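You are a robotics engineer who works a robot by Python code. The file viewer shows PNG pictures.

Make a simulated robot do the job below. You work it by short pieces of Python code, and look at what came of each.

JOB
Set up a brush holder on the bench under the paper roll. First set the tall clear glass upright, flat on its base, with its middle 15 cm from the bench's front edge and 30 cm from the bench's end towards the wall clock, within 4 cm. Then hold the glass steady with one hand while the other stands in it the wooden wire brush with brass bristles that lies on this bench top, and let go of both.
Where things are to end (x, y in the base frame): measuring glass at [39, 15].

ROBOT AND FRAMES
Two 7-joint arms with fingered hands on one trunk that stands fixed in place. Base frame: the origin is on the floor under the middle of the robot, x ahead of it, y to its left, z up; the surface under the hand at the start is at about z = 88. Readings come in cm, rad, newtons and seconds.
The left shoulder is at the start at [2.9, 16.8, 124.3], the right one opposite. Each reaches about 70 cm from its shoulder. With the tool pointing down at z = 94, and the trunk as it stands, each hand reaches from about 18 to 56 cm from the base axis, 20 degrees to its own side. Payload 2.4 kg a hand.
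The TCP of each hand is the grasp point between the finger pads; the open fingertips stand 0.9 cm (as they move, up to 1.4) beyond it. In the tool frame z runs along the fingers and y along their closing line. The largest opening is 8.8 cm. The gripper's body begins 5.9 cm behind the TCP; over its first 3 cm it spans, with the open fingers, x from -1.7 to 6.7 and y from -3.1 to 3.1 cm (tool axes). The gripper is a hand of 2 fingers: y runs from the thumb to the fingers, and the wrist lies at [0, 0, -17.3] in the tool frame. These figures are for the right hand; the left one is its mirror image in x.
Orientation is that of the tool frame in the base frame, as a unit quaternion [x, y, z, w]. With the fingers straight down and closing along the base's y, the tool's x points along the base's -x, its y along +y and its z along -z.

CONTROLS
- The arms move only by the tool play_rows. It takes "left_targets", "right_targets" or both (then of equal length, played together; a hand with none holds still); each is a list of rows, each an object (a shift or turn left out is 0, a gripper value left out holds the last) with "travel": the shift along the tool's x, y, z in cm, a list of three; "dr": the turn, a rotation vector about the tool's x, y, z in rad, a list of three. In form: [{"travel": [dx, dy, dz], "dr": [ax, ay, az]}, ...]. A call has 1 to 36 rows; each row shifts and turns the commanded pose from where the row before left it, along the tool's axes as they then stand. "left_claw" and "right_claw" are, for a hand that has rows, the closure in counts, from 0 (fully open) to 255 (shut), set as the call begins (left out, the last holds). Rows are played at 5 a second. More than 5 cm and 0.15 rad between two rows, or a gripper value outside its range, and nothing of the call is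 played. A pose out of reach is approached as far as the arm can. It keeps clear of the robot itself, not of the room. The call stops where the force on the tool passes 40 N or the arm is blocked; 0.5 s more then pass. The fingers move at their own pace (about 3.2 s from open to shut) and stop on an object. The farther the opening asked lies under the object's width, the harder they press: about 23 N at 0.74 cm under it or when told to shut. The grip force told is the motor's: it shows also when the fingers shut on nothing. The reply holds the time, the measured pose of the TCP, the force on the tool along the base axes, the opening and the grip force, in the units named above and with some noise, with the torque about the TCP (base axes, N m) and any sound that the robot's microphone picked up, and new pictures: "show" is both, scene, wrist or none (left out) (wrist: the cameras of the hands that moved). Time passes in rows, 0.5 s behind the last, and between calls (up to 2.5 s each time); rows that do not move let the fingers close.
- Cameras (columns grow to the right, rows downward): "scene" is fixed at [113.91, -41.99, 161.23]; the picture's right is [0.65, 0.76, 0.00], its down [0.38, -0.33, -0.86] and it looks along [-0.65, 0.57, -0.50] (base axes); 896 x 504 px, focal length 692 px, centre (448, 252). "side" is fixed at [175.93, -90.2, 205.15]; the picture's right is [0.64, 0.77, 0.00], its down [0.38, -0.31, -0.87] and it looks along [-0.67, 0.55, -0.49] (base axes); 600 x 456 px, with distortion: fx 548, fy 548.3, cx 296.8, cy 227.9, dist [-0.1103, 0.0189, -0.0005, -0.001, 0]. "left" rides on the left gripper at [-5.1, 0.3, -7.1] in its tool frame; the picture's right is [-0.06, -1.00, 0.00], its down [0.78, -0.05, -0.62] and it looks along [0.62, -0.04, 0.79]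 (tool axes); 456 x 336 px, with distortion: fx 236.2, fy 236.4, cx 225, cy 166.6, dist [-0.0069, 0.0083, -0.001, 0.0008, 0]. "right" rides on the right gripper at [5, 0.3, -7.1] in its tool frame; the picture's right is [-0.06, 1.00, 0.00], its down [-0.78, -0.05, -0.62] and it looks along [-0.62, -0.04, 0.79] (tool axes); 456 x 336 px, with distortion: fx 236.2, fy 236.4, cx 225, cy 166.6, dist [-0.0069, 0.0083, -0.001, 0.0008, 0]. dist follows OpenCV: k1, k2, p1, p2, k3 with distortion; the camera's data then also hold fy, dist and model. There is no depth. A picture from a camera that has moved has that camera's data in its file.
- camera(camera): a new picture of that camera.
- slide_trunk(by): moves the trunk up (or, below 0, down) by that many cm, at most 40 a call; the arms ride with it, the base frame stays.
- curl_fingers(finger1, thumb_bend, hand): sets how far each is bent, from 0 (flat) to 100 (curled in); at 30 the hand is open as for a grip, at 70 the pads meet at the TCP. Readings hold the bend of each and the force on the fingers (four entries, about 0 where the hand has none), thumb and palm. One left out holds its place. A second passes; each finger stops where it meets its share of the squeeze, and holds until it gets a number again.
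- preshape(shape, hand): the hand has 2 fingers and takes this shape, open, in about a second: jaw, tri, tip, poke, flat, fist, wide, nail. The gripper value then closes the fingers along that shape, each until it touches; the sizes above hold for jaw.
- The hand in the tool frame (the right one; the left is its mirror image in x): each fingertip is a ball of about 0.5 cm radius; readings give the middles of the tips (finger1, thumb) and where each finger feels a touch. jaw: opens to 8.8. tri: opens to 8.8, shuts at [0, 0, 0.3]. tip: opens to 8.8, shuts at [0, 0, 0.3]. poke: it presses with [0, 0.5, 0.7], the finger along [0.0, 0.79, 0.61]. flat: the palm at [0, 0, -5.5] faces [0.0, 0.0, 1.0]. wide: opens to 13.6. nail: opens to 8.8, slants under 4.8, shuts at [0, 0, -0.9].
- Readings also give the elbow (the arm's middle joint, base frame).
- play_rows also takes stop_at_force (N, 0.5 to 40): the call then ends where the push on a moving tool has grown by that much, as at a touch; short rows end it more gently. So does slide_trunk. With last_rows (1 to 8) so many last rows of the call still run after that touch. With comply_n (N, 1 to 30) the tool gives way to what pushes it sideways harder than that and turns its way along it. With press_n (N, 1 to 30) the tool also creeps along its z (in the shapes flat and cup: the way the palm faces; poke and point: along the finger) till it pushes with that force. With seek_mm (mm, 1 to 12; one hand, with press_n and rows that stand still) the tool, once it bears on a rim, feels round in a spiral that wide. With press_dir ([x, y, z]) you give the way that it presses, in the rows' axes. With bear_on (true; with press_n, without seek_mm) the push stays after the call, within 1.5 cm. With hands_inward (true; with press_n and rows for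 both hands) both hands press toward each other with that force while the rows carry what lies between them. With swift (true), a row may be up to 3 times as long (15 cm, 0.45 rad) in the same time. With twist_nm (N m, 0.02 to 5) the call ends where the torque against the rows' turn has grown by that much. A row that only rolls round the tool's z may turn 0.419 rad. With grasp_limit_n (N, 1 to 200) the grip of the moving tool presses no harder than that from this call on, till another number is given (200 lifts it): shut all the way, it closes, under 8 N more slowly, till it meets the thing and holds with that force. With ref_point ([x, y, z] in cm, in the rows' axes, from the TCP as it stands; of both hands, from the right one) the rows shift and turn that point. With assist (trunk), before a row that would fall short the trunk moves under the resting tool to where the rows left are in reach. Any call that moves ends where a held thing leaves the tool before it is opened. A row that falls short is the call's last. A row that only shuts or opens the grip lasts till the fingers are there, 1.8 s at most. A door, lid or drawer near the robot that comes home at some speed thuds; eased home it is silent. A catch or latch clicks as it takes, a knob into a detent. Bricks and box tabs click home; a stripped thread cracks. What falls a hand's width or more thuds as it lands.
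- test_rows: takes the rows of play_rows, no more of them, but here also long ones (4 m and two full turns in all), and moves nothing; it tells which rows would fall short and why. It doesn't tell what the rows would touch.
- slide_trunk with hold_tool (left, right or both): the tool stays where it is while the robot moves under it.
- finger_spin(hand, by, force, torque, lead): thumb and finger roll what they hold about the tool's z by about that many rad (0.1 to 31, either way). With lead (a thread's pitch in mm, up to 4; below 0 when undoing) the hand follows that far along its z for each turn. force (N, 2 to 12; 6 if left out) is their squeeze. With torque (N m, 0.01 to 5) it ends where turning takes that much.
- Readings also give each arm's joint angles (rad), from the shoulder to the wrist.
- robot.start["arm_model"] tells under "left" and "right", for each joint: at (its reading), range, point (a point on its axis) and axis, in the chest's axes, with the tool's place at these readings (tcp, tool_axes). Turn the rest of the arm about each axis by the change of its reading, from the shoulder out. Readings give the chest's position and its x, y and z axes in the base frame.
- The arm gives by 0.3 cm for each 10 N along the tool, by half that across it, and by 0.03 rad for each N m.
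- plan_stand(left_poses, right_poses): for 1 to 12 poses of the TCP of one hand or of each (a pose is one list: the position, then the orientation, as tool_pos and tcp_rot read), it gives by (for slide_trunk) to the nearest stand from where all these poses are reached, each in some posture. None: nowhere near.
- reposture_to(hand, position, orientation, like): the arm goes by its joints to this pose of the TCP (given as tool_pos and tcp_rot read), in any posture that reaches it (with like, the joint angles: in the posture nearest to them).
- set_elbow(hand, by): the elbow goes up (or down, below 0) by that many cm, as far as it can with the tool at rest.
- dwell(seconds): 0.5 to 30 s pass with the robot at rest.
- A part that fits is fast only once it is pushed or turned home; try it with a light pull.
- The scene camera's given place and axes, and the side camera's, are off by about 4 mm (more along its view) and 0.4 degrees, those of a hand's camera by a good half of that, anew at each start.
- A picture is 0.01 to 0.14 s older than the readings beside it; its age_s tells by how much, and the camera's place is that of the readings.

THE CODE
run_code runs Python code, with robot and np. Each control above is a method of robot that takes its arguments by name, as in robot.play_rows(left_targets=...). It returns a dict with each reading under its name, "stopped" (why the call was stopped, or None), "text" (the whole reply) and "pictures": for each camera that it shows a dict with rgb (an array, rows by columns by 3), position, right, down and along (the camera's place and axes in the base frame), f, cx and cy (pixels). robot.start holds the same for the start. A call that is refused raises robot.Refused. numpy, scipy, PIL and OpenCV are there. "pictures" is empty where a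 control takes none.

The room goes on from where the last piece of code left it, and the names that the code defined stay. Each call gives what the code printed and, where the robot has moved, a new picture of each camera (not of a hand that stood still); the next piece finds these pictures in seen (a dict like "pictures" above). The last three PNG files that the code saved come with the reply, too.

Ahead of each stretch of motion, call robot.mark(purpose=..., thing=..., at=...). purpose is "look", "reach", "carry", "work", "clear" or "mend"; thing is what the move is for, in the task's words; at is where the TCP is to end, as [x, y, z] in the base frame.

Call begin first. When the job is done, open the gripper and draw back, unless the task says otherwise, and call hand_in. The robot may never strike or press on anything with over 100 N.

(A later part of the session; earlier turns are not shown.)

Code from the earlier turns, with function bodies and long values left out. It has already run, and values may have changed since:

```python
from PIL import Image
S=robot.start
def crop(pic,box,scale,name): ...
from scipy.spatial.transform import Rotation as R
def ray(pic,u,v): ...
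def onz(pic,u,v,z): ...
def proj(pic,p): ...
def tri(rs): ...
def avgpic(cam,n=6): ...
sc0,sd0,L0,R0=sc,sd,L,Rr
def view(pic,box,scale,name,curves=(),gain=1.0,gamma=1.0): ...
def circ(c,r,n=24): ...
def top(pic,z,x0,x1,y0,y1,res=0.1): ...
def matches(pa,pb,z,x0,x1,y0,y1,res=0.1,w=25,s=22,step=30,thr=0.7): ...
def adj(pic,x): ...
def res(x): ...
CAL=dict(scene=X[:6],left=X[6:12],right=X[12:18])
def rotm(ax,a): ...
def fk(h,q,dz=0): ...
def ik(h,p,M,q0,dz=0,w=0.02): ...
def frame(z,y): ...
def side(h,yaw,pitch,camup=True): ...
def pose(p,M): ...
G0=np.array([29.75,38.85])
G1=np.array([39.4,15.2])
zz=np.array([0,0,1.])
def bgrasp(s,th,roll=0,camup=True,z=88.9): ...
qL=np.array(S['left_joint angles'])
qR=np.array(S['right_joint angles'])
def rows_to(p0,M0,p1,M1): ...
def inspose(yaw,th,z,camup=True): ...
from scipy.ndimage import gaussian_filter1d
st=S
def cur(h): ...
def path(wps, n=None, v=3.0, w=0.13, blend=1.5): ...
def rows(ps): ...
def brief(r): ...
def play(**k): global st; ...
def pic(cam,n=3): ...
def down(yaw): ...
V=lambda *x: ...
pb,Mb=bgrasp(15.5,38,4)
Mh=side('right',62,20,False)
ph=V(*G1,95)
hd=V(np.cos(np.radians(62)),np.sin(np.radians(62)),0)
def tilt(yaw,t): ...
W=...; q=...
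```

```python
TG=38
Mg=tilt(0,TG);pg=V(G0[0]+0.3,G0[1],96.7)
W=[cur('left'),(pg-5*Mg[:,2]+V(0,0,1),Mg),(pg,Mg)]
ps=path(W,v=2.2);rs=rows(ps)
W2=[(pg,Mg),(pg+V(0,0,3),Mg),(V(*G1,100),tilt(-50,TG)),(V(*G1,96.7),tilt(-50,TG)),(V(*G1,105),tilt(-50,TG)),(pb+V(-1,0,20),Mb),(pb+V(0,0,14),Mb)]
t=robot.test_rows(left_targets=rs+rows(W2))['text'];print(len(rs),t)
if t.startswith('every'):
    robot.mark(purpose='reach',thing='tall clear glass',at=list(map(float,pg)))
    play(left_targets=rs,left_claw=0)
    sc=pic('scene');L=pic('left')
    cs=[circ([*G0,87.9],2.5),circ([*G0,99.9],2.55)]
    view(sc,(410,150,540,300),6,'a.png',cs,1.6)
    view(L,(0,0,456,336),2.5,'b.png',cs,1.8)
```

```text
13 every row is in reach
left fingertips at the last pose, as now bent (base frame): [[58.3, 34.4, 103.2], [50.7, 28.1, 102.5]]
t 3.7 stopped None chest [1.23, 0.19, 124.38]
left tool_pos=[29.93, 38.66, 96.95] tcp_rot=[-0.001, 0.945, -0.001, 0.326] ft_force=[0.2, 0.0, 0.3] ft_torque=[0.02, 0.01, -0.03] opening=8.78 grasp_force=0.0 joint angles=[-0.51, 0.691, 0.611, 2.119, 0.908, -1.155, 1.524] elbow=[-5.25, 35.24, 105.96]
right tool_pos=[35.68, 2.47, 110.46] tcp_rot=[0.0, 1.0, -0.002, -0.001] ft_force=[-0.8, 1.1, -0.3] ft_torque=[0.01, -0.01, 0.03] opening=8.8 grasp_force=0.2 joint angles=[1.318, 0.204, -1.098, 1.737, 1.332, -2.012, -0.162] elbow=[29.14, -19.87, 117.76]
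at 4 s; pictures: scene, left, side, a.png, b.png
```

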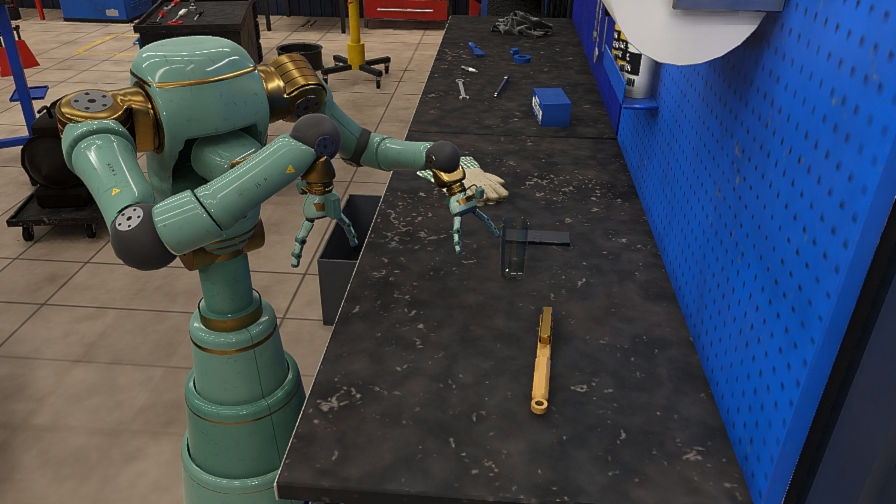

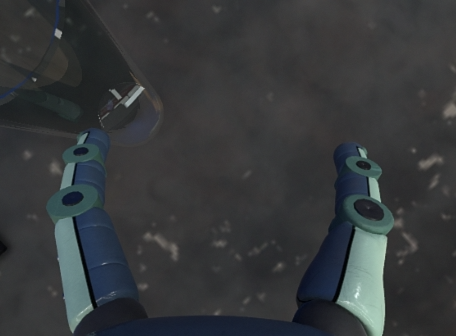

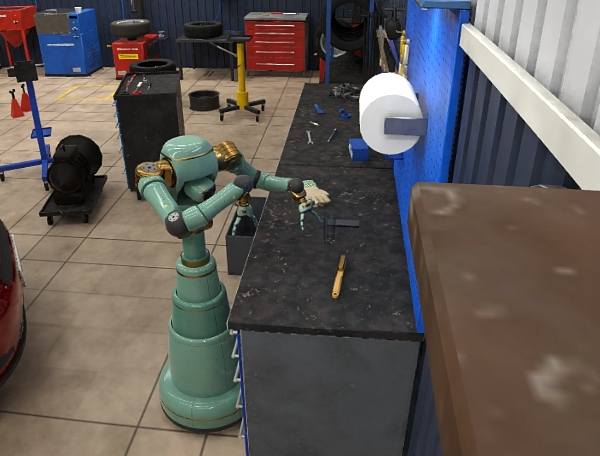

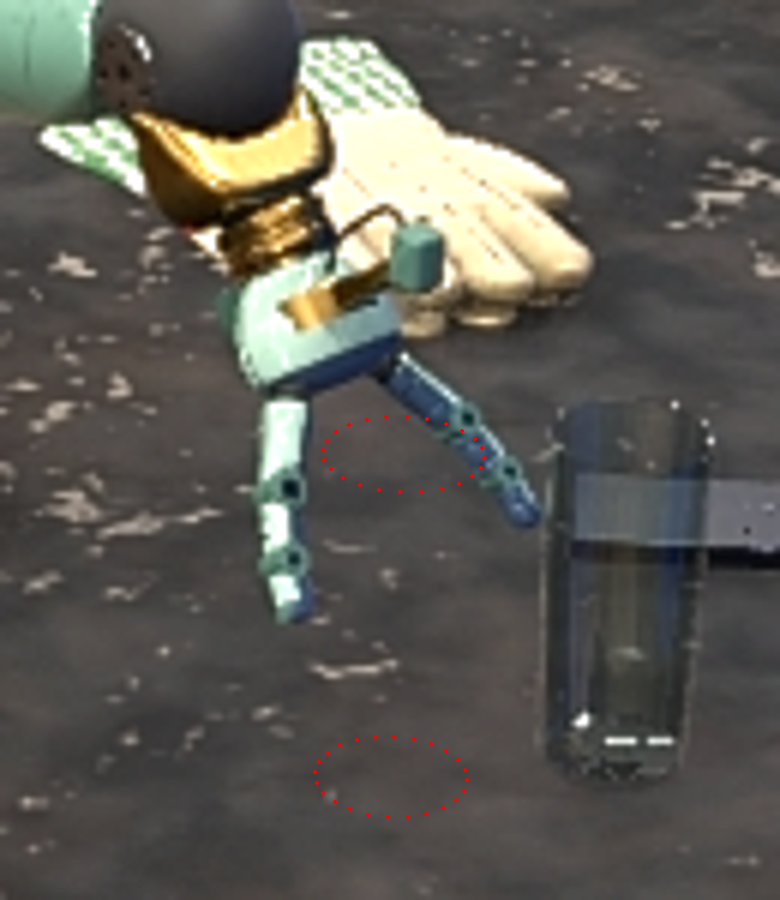

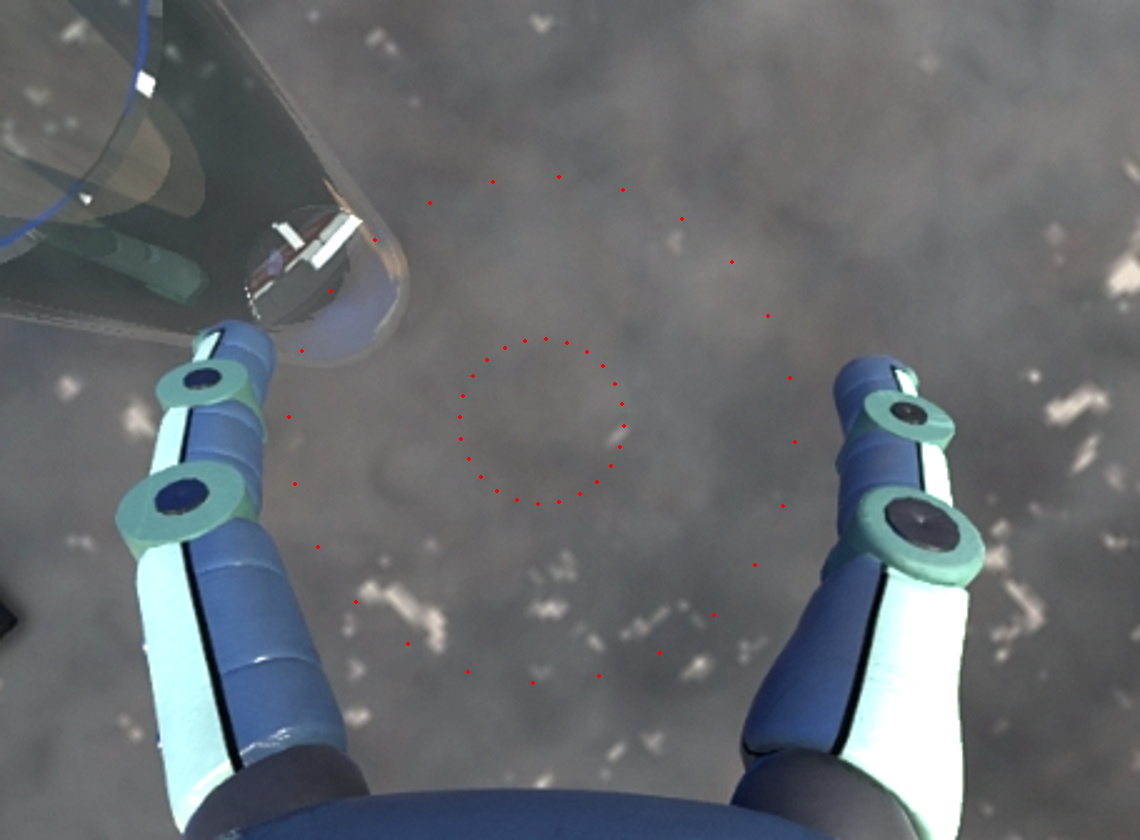

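```python
print(st['text'])
sc=pic('scene');L=pic('left')
print('scene base',onz(sc,410+618/6-.5,150+742/6-.5,87.9),'rim',onz(sc,410+632/6-.5,150+432/6-.5,99.9))
for uv in((409,285),(385,340),(330,366),(395,240)): print(onz(L,uv[0]/2.5-.5,uv[1]/2.5-.5,87.9))
for uv in((150,5),(143,80),(100,165),(5,243)): print(onz(L,uv[0]/2.5-.5,uv[1]/2.5-.5,99.9))
G2=V(33.1,45.9)
cs=[circ([*G2,87.9],2.5),circ([*G2,99.9],2.55)]
view(sc,(470,190,590,300),8,'a.png',cs,1.6)
view(L,(0,0,228,168),5,'b.png',cs,1.8)
d=np.abs(sc['rgb'].astype(int)-sc0['rgb'].astype(int));Image.fromarray(np.clip(d*5,0,255).astype(np.uint8)).save('c.png')
```

```text
time_s: 3.7
left_tool_pos: [29.93, 38.66, 96.95]
left_tcp_rot: [-0.001, 0.945, -0.001, 0.326]
left_ft_force: [0.2, 0.0, 0.3]
left_ft_torque: [0.02, 0.01, -0.03]
left_opening: 8.78
left_grasp_force: 0.0
left_shape: jaw
left_bend: [30.0, 30.0]
left_finger forces: [0.0, 0.0, 0.0, 0.1, 0.1, 0.0]
left_fingertips: [[0.02, 4.9, 0.3], [0.1, -4.98, 0.31]]
left_joint angles: [-0.51, 0.691, 0.611, 2.119, 0.908, -1.155, 1.524]
left_elbow: [-5.25, 35.24, 105.96]
right_tool_pos: [35.68, 2.47, 110.46]
right_tcp_rot: [0.0, 1.0, -0.002, -0.001]
right_ft_force: [-0.8, 1.1, -0.3]
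right_ft_torque: [0.01, -0.01, 0.03]
right_opening: 8.8
right_grasp_force: 0.2
right_shape: jaw
right_bend: [30.0, 30.0]
right_finger forces: [0.0, 0.0, 0.1, 0.0, 0.0, 0.1]
right_fingertips: [[0.0, 4.87, 0.41], [0.03, -4.88, 0.25]]
right_joint angles: [1.318, 0.204, -1.098, 1.737, 1.332, -2.012, -0.162]
right_elbow: [29.14, -19.87, 117.76]
left joints allow a turn about the tool's z of: [5.061, -5.585]
trunk travel left (down, up): [-47.2, 37.8]
chest position: [1.23, 0.19, 124.38]
chest axes: [[0.9992, -0.0001, -0.0397], [0.0, 1.0, -0.0013], [0.0397, 0.0013, 0.9992]]
scene base [32.99 46.19 87.9 ] rim [33.24 45.55 99.9 ]
[33.65 43.07 87.9 ]
[31.96 43.7  87.9 ]
[31.09 45.29 87.9 ]
[34.98 43.55 87.9 ]
[33.71 42.94 99.9 ]
[32.98 42.97 99.9 ]
[32.12 43.34 99.9 ]
[31.3 44.2 99.9]
at 4 s; pictures: a.png, b.png, c.png
```

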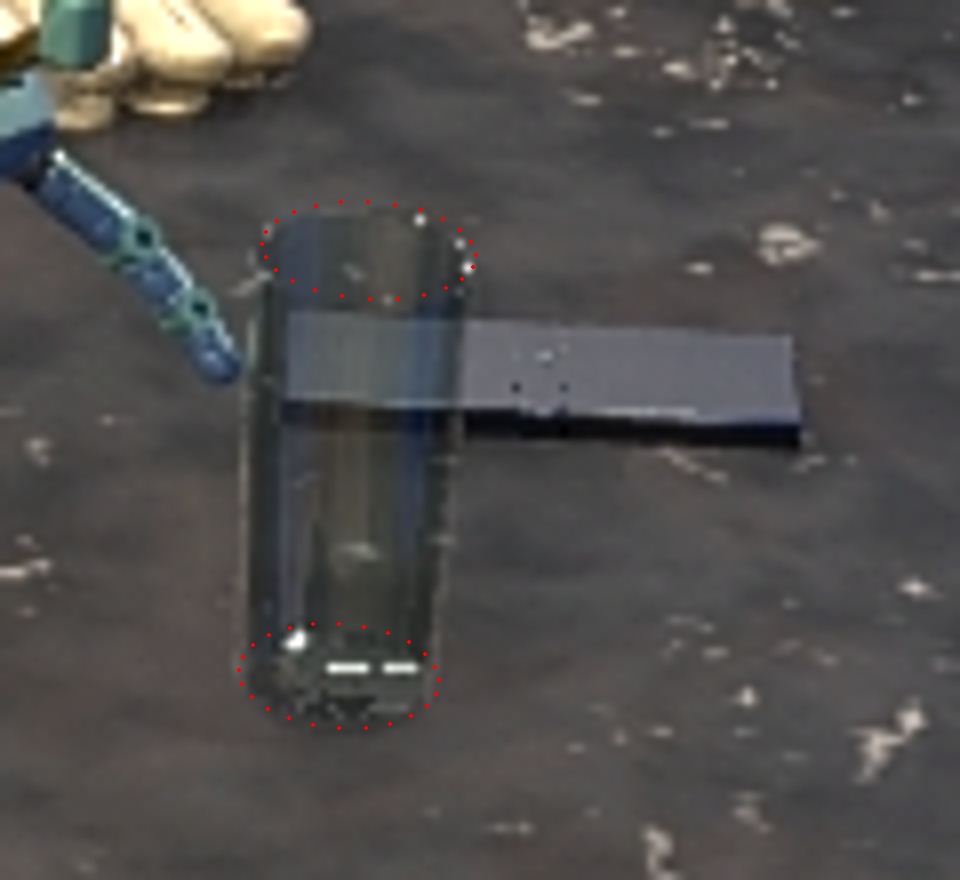

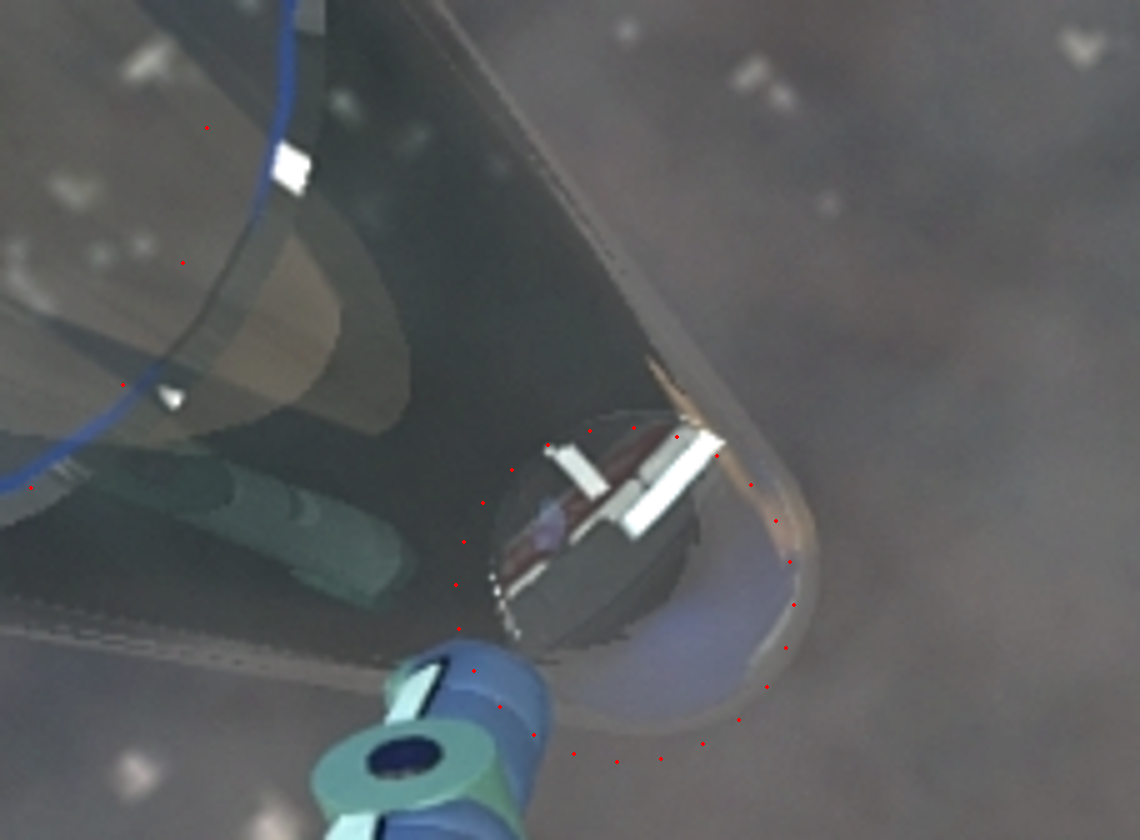

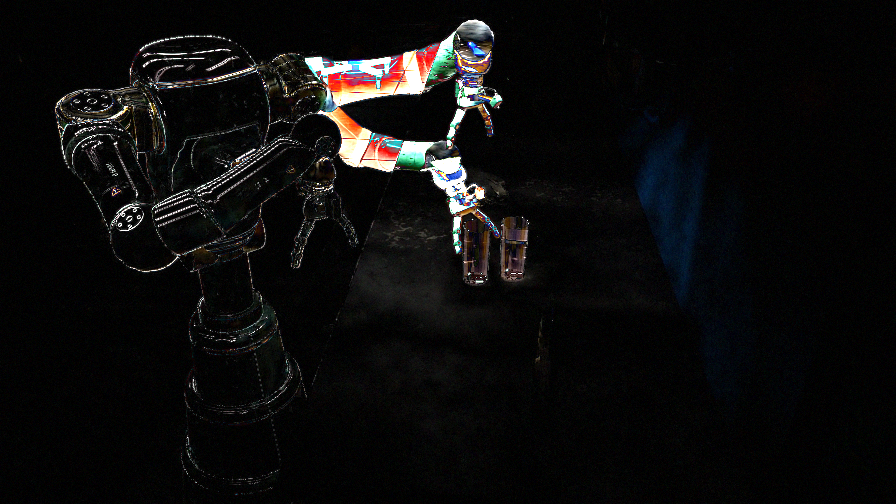

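```python
G2=V(33.45,45.5)
pre=V(28.6,45.5,97.8)
W=[cur('left'),(V(27.8,40.0,97.7),Mg),(V(27.8,44.6,98),Mg),(pre,Mg)]
robot.mark(purpose='mend',thing='tall clear glass',at=list(map(float,pre)))
play(left_targets=rows(path(W,v=1.6,blend=0.8)))
sc=pic('scene');L=pic('left')
cs=[circ([*G2,87.9],2.5),circ([*G2,99.9],2.55)]
view(sc,(430,150,570,300),6,'a.png',cs,1.6)
view(L,(0,0,456,336),2.5,'b.png',cs,1.8)
```

```text
t 5.8 stopped None chest [1.16, 0.11, 124.29]
left tool_pos=[28.64, 45.5, 97.81] tcp_rot=[0.001, 0.945, 0.002, 0.327] ft_force=[-0.2, -0.6, 0.0] ft_torque=[-0.01, -0.01, 0.01] opening=8.78 grasp_force=0.1 joint angles=[-0.565, 0.763, 0.778, 1.915, 1.129, -1.121, 1.295] elbow=[-5.93, 37.01, 108.32]
right tool_pos=[35.69, 2.47, 110.47] tcp_rot=[0.0, 1.0, -0.002, -0.001] ft_force=[0.9, -0.1, -0.4] ft_torque=[0.0, 0.03, 0.0] opening=8.8 grasp_force=0.0 joint angles=[1.319, 0.204, -1.096, 1.738, 1.333, -2.014, -0.162] elbow=[29.42, -20.06, 117.86]
at 6 s; pictures: scene, left, side, a.png, b.png
```

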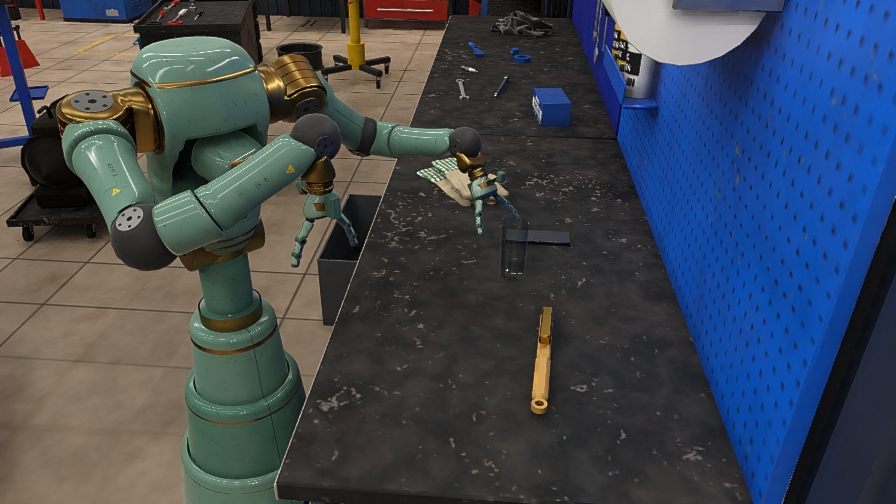

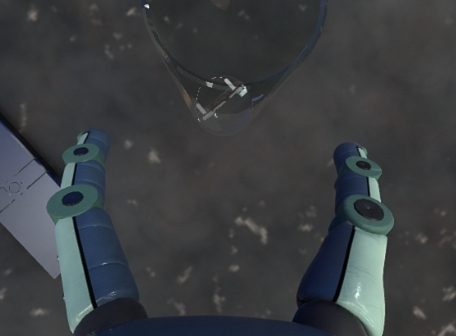

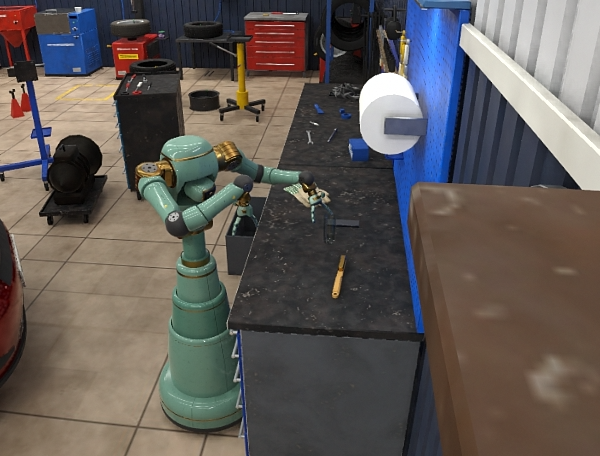

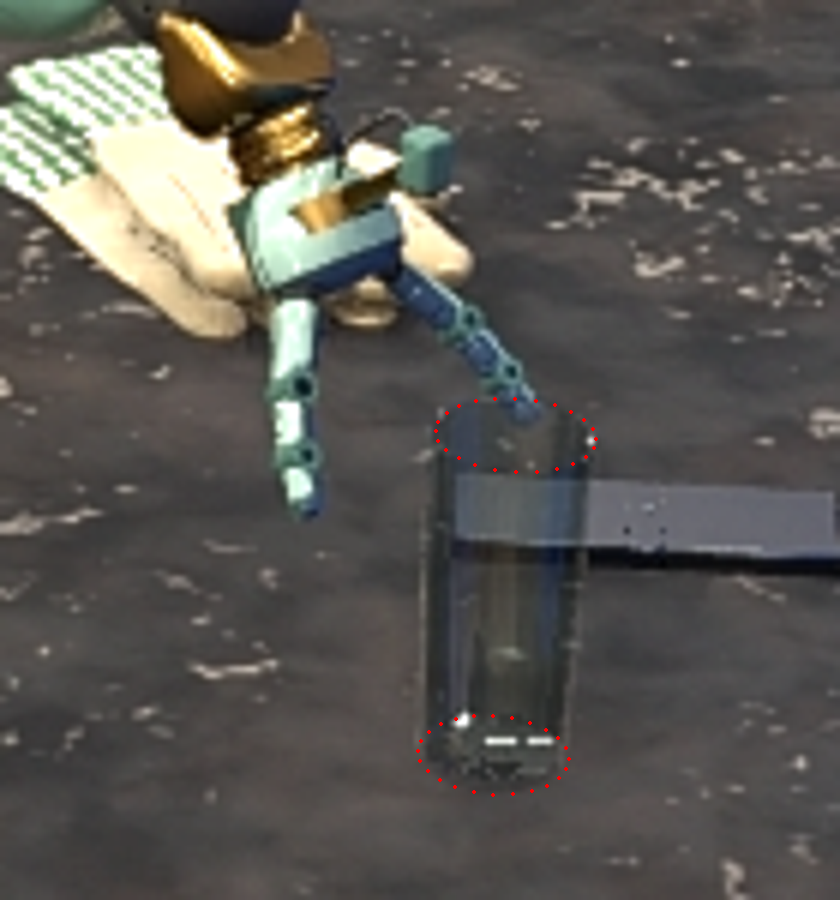

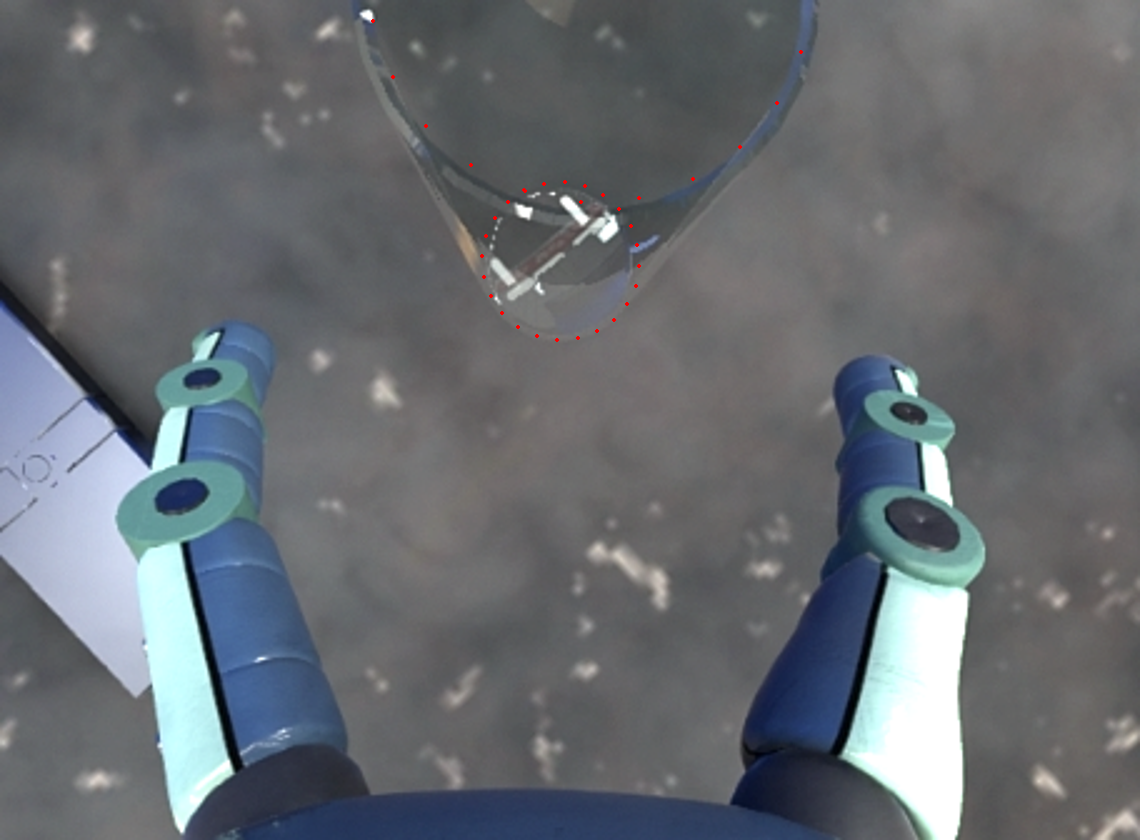

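```python
pg=V(33.45,45.57,96.7)
robot.mark(purpose='reach',thing='tall clear glass',at=list(map(float,pg)))
play(left_targets=rows(path([cur('left'),(pg,Mg)],n=5)))
Z={"travel":[0,0,0]}
play(left_targets=[Z],left_claw=255,grasp_limit_n=12)
print(st['text'])
sc=pic('scene');L=pic('left')
G2=V(33.35,45.55)
cs=[circ([*G2,87.9],2.5),circ([*G2,99.9],2.55)]
view(sc,(430,150,570,300),6,'a.png',cs,1.6)
view(L,(0,0,456,336),2.5,'b.png',cs,1.8)
```

```text
t 7.2 stopped None chest [1.2, 0.11, 124.29]
left tool_pos=[33.56, 45.66, 96.78] tcp_rot=[-0.001, 0.946, -0.002, 0.324] ft_force=[-0.2, -0.4, -0.5] ft_torque=[-0.01, 0.0, 0.02] opening=8.78 grasp_force=0.0 joint angles=[-0.368, 0.864, 0.564, 1.761, 1.089, -1.077, 1.346] elbow=[-1.23, 38.12, 108.31]
right tool_pos=[35.68, 2.47, 110.46] tcp_rot=[0.0, 1.0, -0.002, -0.001] ft_force=[0.1, 0.3, 0.1] ft_torque=[-0.03, 0.04, 0.0] opening=8.8 grasp_force=0.1 joint angles=[1.319, 0.204, -1.096, 1.74, 1.333, -2.014, -0.161] elbow=[29.42, -20.06, 117.86]
t 10.3 stopped None chest [1.2, 0.11, 124.29]
left tool_pos=[33.54, 45.63, 96.77] tcp_rot=[0.0, 0.946, -0.002, 0.324] ft_force=[0.5, 0.1, 0.0] ft_torque=[0.01, -0.05, 0.0] opening=4.11 grasp_force=12.0 joint angles=[-0.368, 0.864, 0.565, 1.763, 1.087, -1.075, 1.347] elbow=[-1.23, 38.12, 108.31]
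right tool_pos=[35.69, 2.47, 110.46] tcp_rot=[0.0, 1.0, -0.002, -0.001] ft_force=[0.1, 0.8, 0.8] ft_torque=[0.0, 0.02, 0.02] opening=8.8 grasp_force=0.0 joint angles=[1.319, 0.204, -1.096, 1.738, 1.333, -2.014, -0.161] elbow=[29.42, -20.06, 117.86]
left_touch: [[-0.01, 1.92, 0.26], [0.05, -2.99, -0.28]]
time_s: 10.3
left_tool_pos: [33.54, 45.63, 96.77]
left_tcp_rot: [0.0, 0.946, -0.002, 0.324]
left_ft_force: [0.5, 0.1, 0.0]
left_mean force: [-0.04, 0.12, 0.0]
left_ft_torque: [0.01, -0.05, 0.0]
left_opening: 4.11
left_grasp_force: 12.0
left_shape: jaw
left_bend: [55.0, 47.0]
left_finger forces: [13.4, 0.0, 0.0, 0.0, 13.8, 0.0]
left_fingertips: [[-0.05, 2.14, 0.37], [-0.02, -3.32, 0.33]]
left_touch: [[-0.01, 1.92, 0.26], [0.05, -2.99, -0.28]]
left_joint angles: [-0.368, 0.864, 0.565, 1.763, 1.087, -1.075, 1.347]
left_elbow: [-1.23, 38.12, 108.31]
right_tool_pos: [35.69, 2.47, 110.46]
right_tcp_rot: [0.0, 1.0, -0.002, -0.001]
right_ft_force: [0.1, 0.8, 0.8]
right_mean force: [0.06, 0.09, -0.04]
right_ft_torque: [0.0, 0.02, 0.02]
right_opening: 8.8
right_grasp_force: 0.0
right_shape: jaw
right_bend: [30.0, 30.0]
right_finger forces: [0.1, 0.0, 0.0, 0.0, 0.0, 0.0]
right_fingertips: [[0.0, 4.87, 0.41], [0.03, -4.88, 0.25]]
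right_joint angles: [1.319, 0.204, -1.096, 1.738, 1.333, -2.014, -0.161]
right_elbow: [29.42, -20.06, 117.86]
left joints allow a turn about the tool's z of: [4.538, -4.014]
trunk travel left (down, up): [-47.2, 37.8]
chest position: [1.2, 0.11, 124.29]
chest axes: [[0.9992, -0.0001, -0.0402], [0.0, 1.0, -0.0016], [0.0402, 0.0016, 0.9992]]
at 10 s; pictures: scene, left, side, a.png, b.png
```

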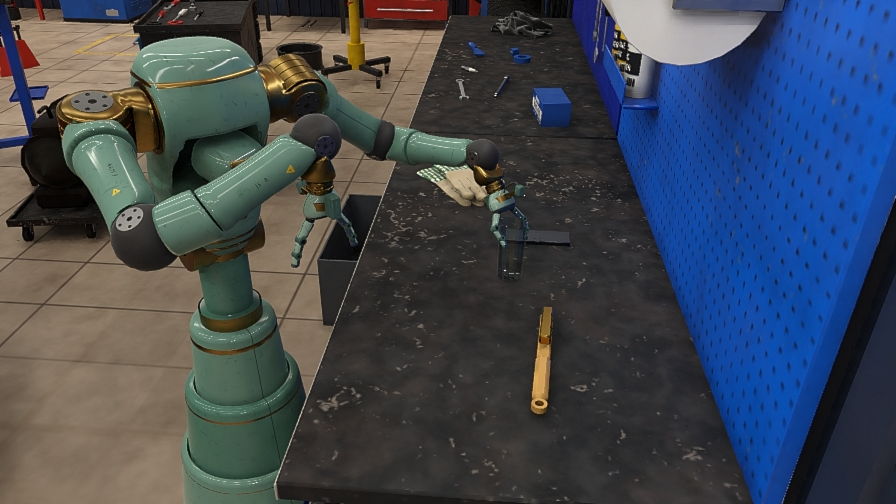

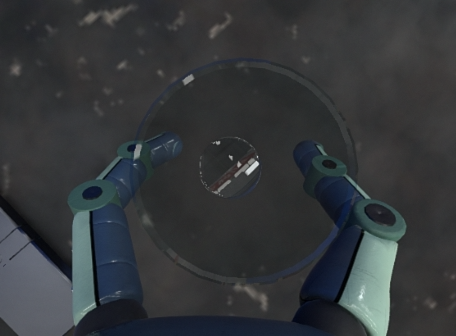

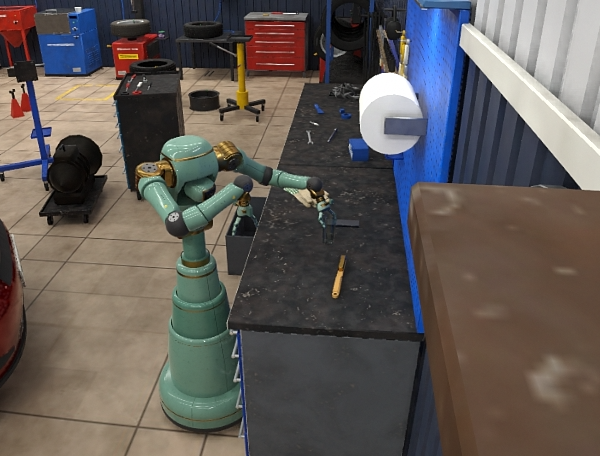

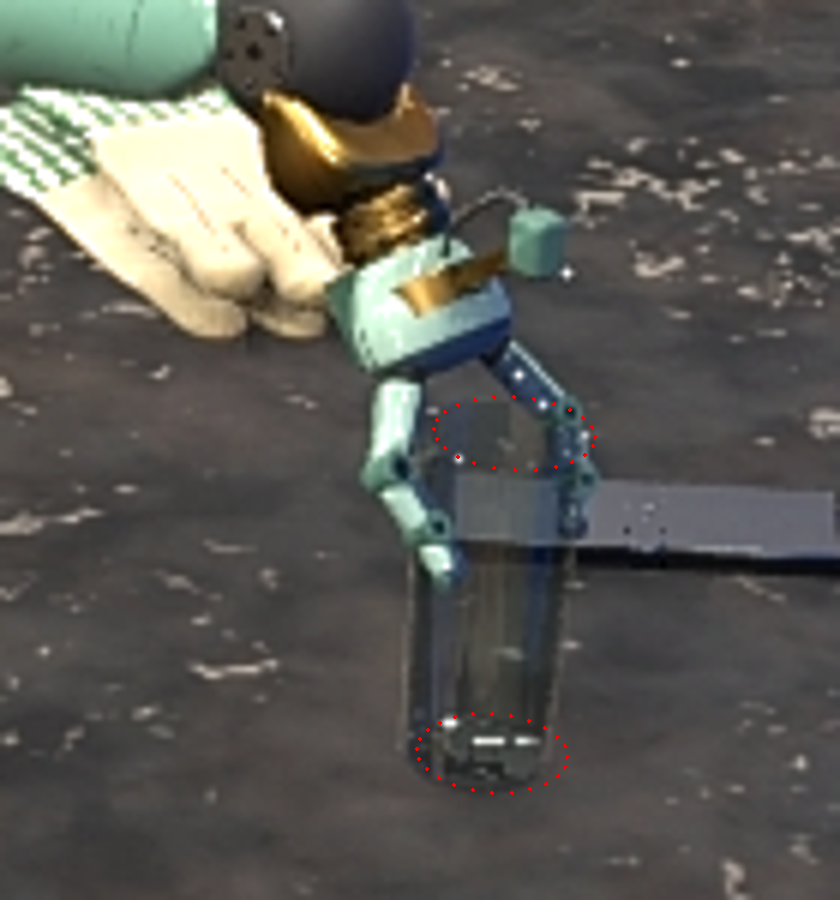

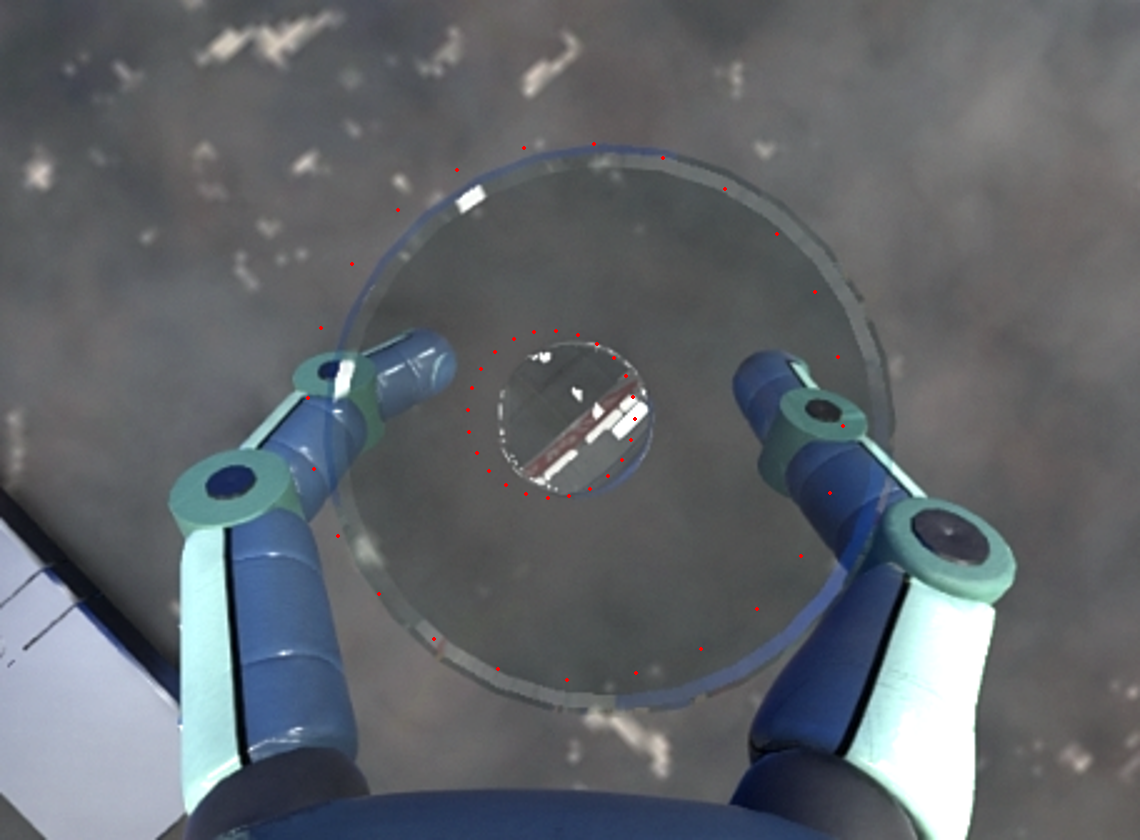

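```python
rimc=onz(L,612/2.5-.5,428/2.5-.5,100.1);botc=onz(L,578/2.5-.5,419/2.5-.5,88.2);print(rimc,botc,L['position'])
p0,M0=cur('left');g_in=M0.T@(V(*(rimc[:2]*.72+botc[:2]*.28),p0[2])-p0);print(g_in)
Lgrip=L
M1=rotm(zz,np.radians(-50))@M0;p1=V(*G1,p0[2])-M1@g_in
W=[(p0,M0),(p0+V(0,0,3.5),M0),(p1+V(0,0,3.5),M1),(p1+V(0,0,0.9),M1)]
rs=rows(path(W,v=2.2,w=0.1,blend=1.2))
t=robot.test_rows(left_targets=rs+rows([W[-1],(p1,M1),(p1+V(0,0,8),M1),(pb+V(-1,0,20),Mb),(pb+V(0,0,14),Mb)]))['text'];print(len(rs),t)
if t.startswith('every'):
    robot.mark(purpose='carry',thing='tall clear glass',at=list(map(float,p1)))
    play(left_targets=rs)
    sc=pic('scene');L=pic('left');Rr=pic('right')
    cs=[circ([*G1,88.8],2.5),circ([*G1,100.95],2.55)]
    view(sc,(340,230,490,380),6,'a.png',cs,1.6)
    view(L,(0,0,456,336),2.5,'b.png',cs,1.8)
    view(Rr,(0,0,456,336),2.5,'c.png',cs,1.8)
```

```text
[ 33.22  45.27 100.1 ] [33.26 44.78 88.2 ] [ 33.3   45.94 105.49]
[ 0.25 -0.5  -0.19]
20 every row is in reach
left fingertips at the last pose, as now bent (base frame): [[56.3, 32.8, 102.5], [52.1, 29.4, 102.2]]
t 14.6 stopped None chest [1.4, 0.24, 124.29]
left tool_pos=[39.85, 15.23, 97.35] tcp_rot=[0.4, 0.857, -0.139, 0.294] ft_force=[0.6, 1.1, -2.2] ft_torque=[-0.01, -0.01, -0.01] opening=4.11 grasp_force=12.2 joint angles=[0.316, 0.752, -0.356, 1.979, 1.045, -1.25, 1.255] elbow=[11.0, 34.54, 105.18]
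right tool_pos=[35.7, 2.48, 110.46] tcp_rot=[0.0, 1.0, -0.002, -0.001] ft_force=[1.1, 0.1, -0.4] ft_torque=[0.0, 0.01, 0.02] opening=8.8 grasp_force=0.0 joint angles=[1.319, 0.202, -1.094, 1.74, 1.335, -2.016, -0.157] elbow=[29.1, -19.89, 117.78]
left_touch: [[-0.03, 1.93, 0.3], [0.05, -2.96, -0.3]]
at 15 s; pictures: scene, left, side, a.png, b.png, c.png
```

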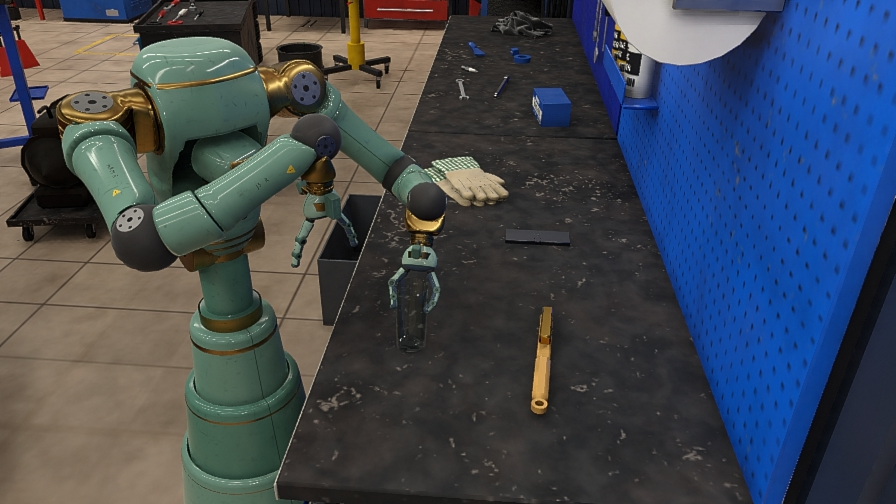

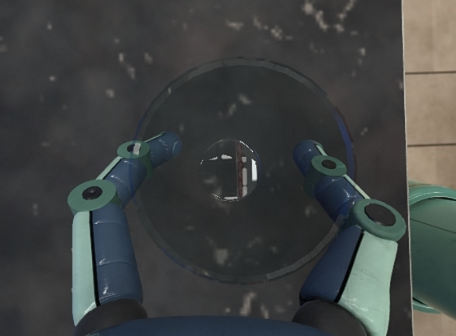

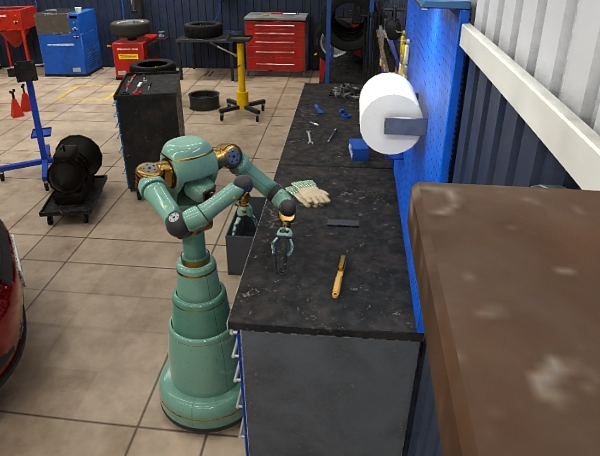

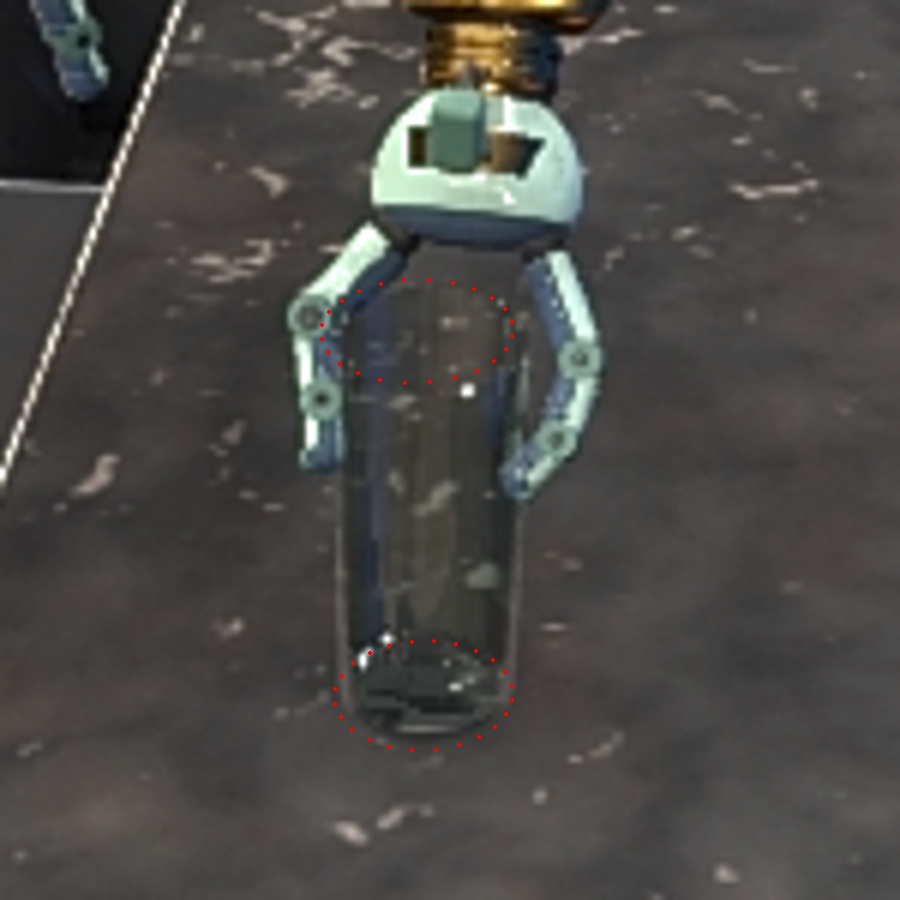

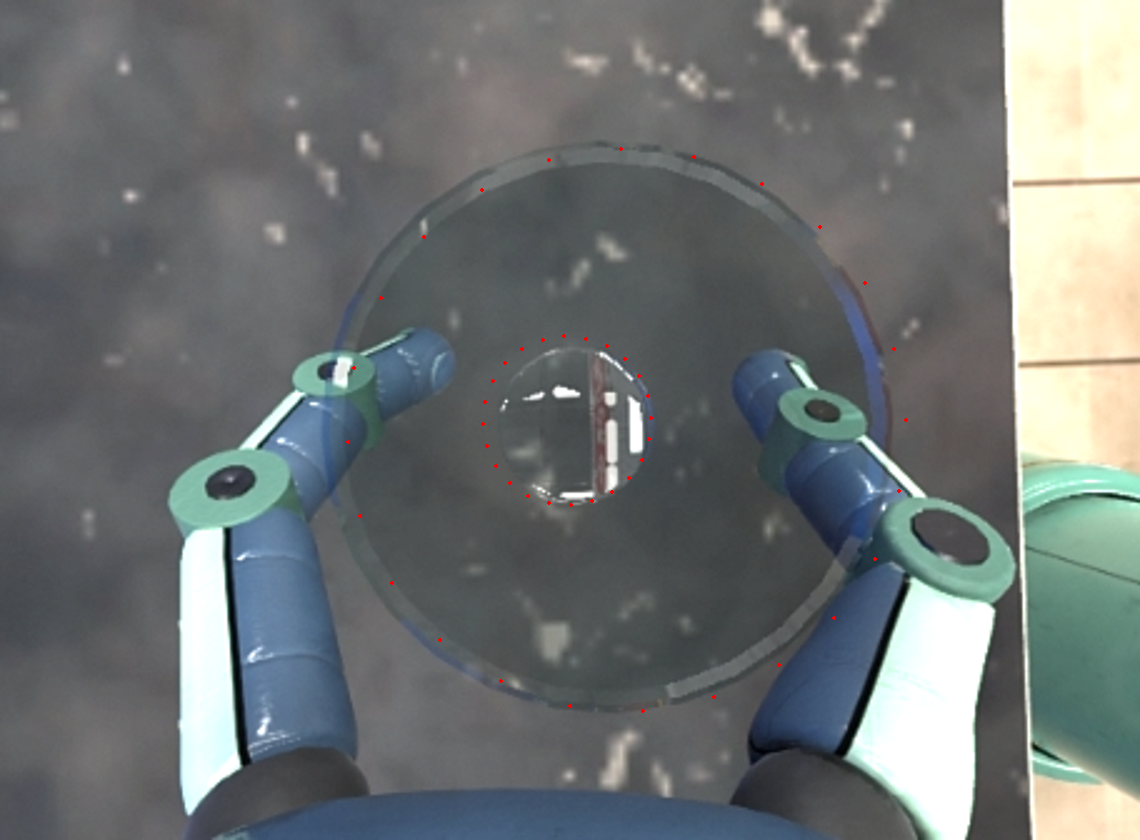

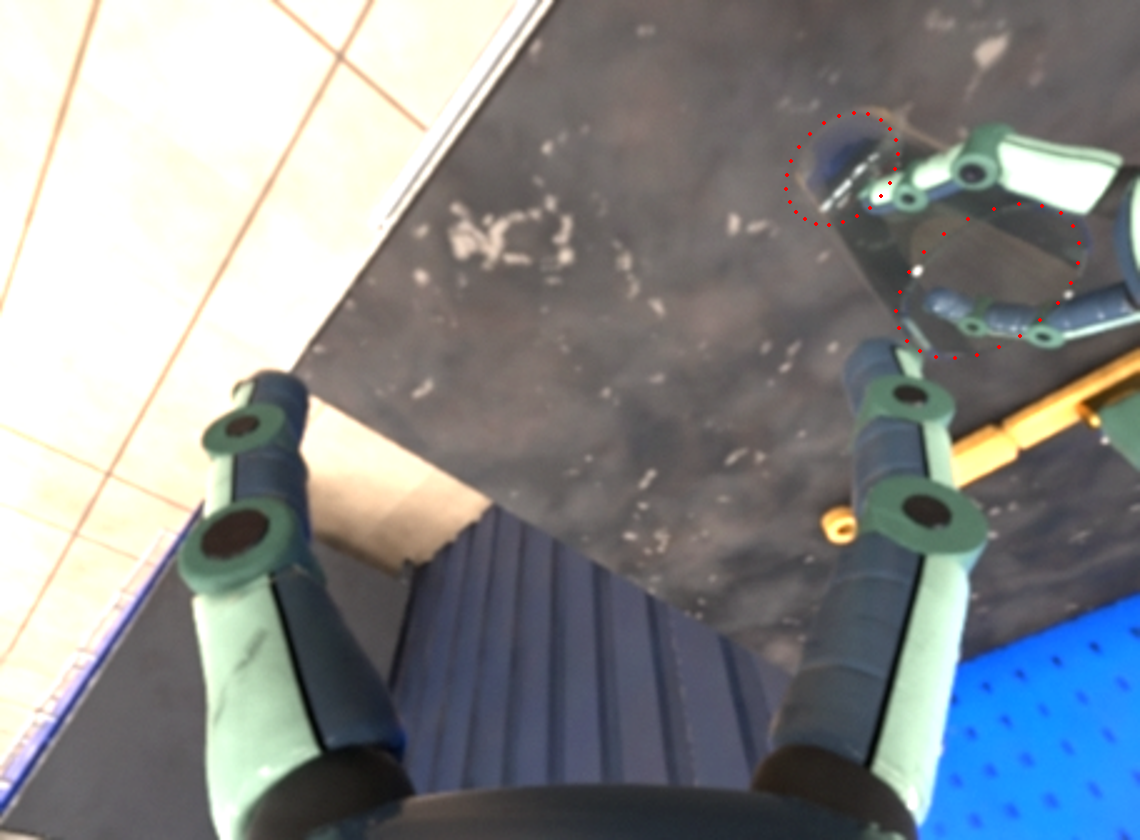

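```python
p0,M0=cur('left');h50=V(np.cos(np.radians(-50)),np.sin(np.radians(-50)),0)
M1=rotm(h50,np.radians(1.6))@M0;p1=V(p0[0]-0.1,p0[1]-0.05,96.55)
robot.mark(purpose='carry',thing='tall clear glass',at=list(map(float,p1)))
play(left_targets=rows(path([(p0,M0),(p1,M1)],n=4))+[Z,Z],stop_at_force=4)
print(st.get('left_mean force'))
sc=pic('scene');L=pic('left')
cs=[circ([*G1,87.9],2.5),circ([*G1,100.05],2.55)]
view(sc,(340,230,490,380),6,'a.png',cs,1.6)
view(L,(0,0,456,336),2.5,'b.png',cs,1.8)
```

```text
t 16.0 stopped None chest [1.36, 0.24, 124.29]
left tool_pos=[39.88, 15.18, 96.66] tcp_rot=[0.404, 0.856, -0.126, 0.297] ft_force=[0.0, 0.4, 1.9] ft_torque=[-0.01, -0.04, -0.01] opening=4.1 grasp_force=11.7 joint angles=[0.298, 0.747, -0.368, 1.983, 1.004, -1.227, 1.248] elbow=[10.73, 34.68, 105.07]
right tool_pos=[35.69, 2.47, 110.45] tcp_rot=[0.0, 1.0, -0.002, -0.001] ft_force=[0.4, -0.5, -0.7] ft_torque=[0.01, -0.04, 0.0] opening=8.8 grasp_force=0.0 joint angles=[1.319, 0.202, -1.096, 1.74, 1.335, -2.016, -0.157] elbow=[29.1, -19.89, 117.78]
left_touch: [[0.04, 1.91, 0.4], [0.09, -2.98, -0.27]]
[0.09, 0.07, 1.38]
at 16 s; pictures: scene, left, side, a.png, b.png
```

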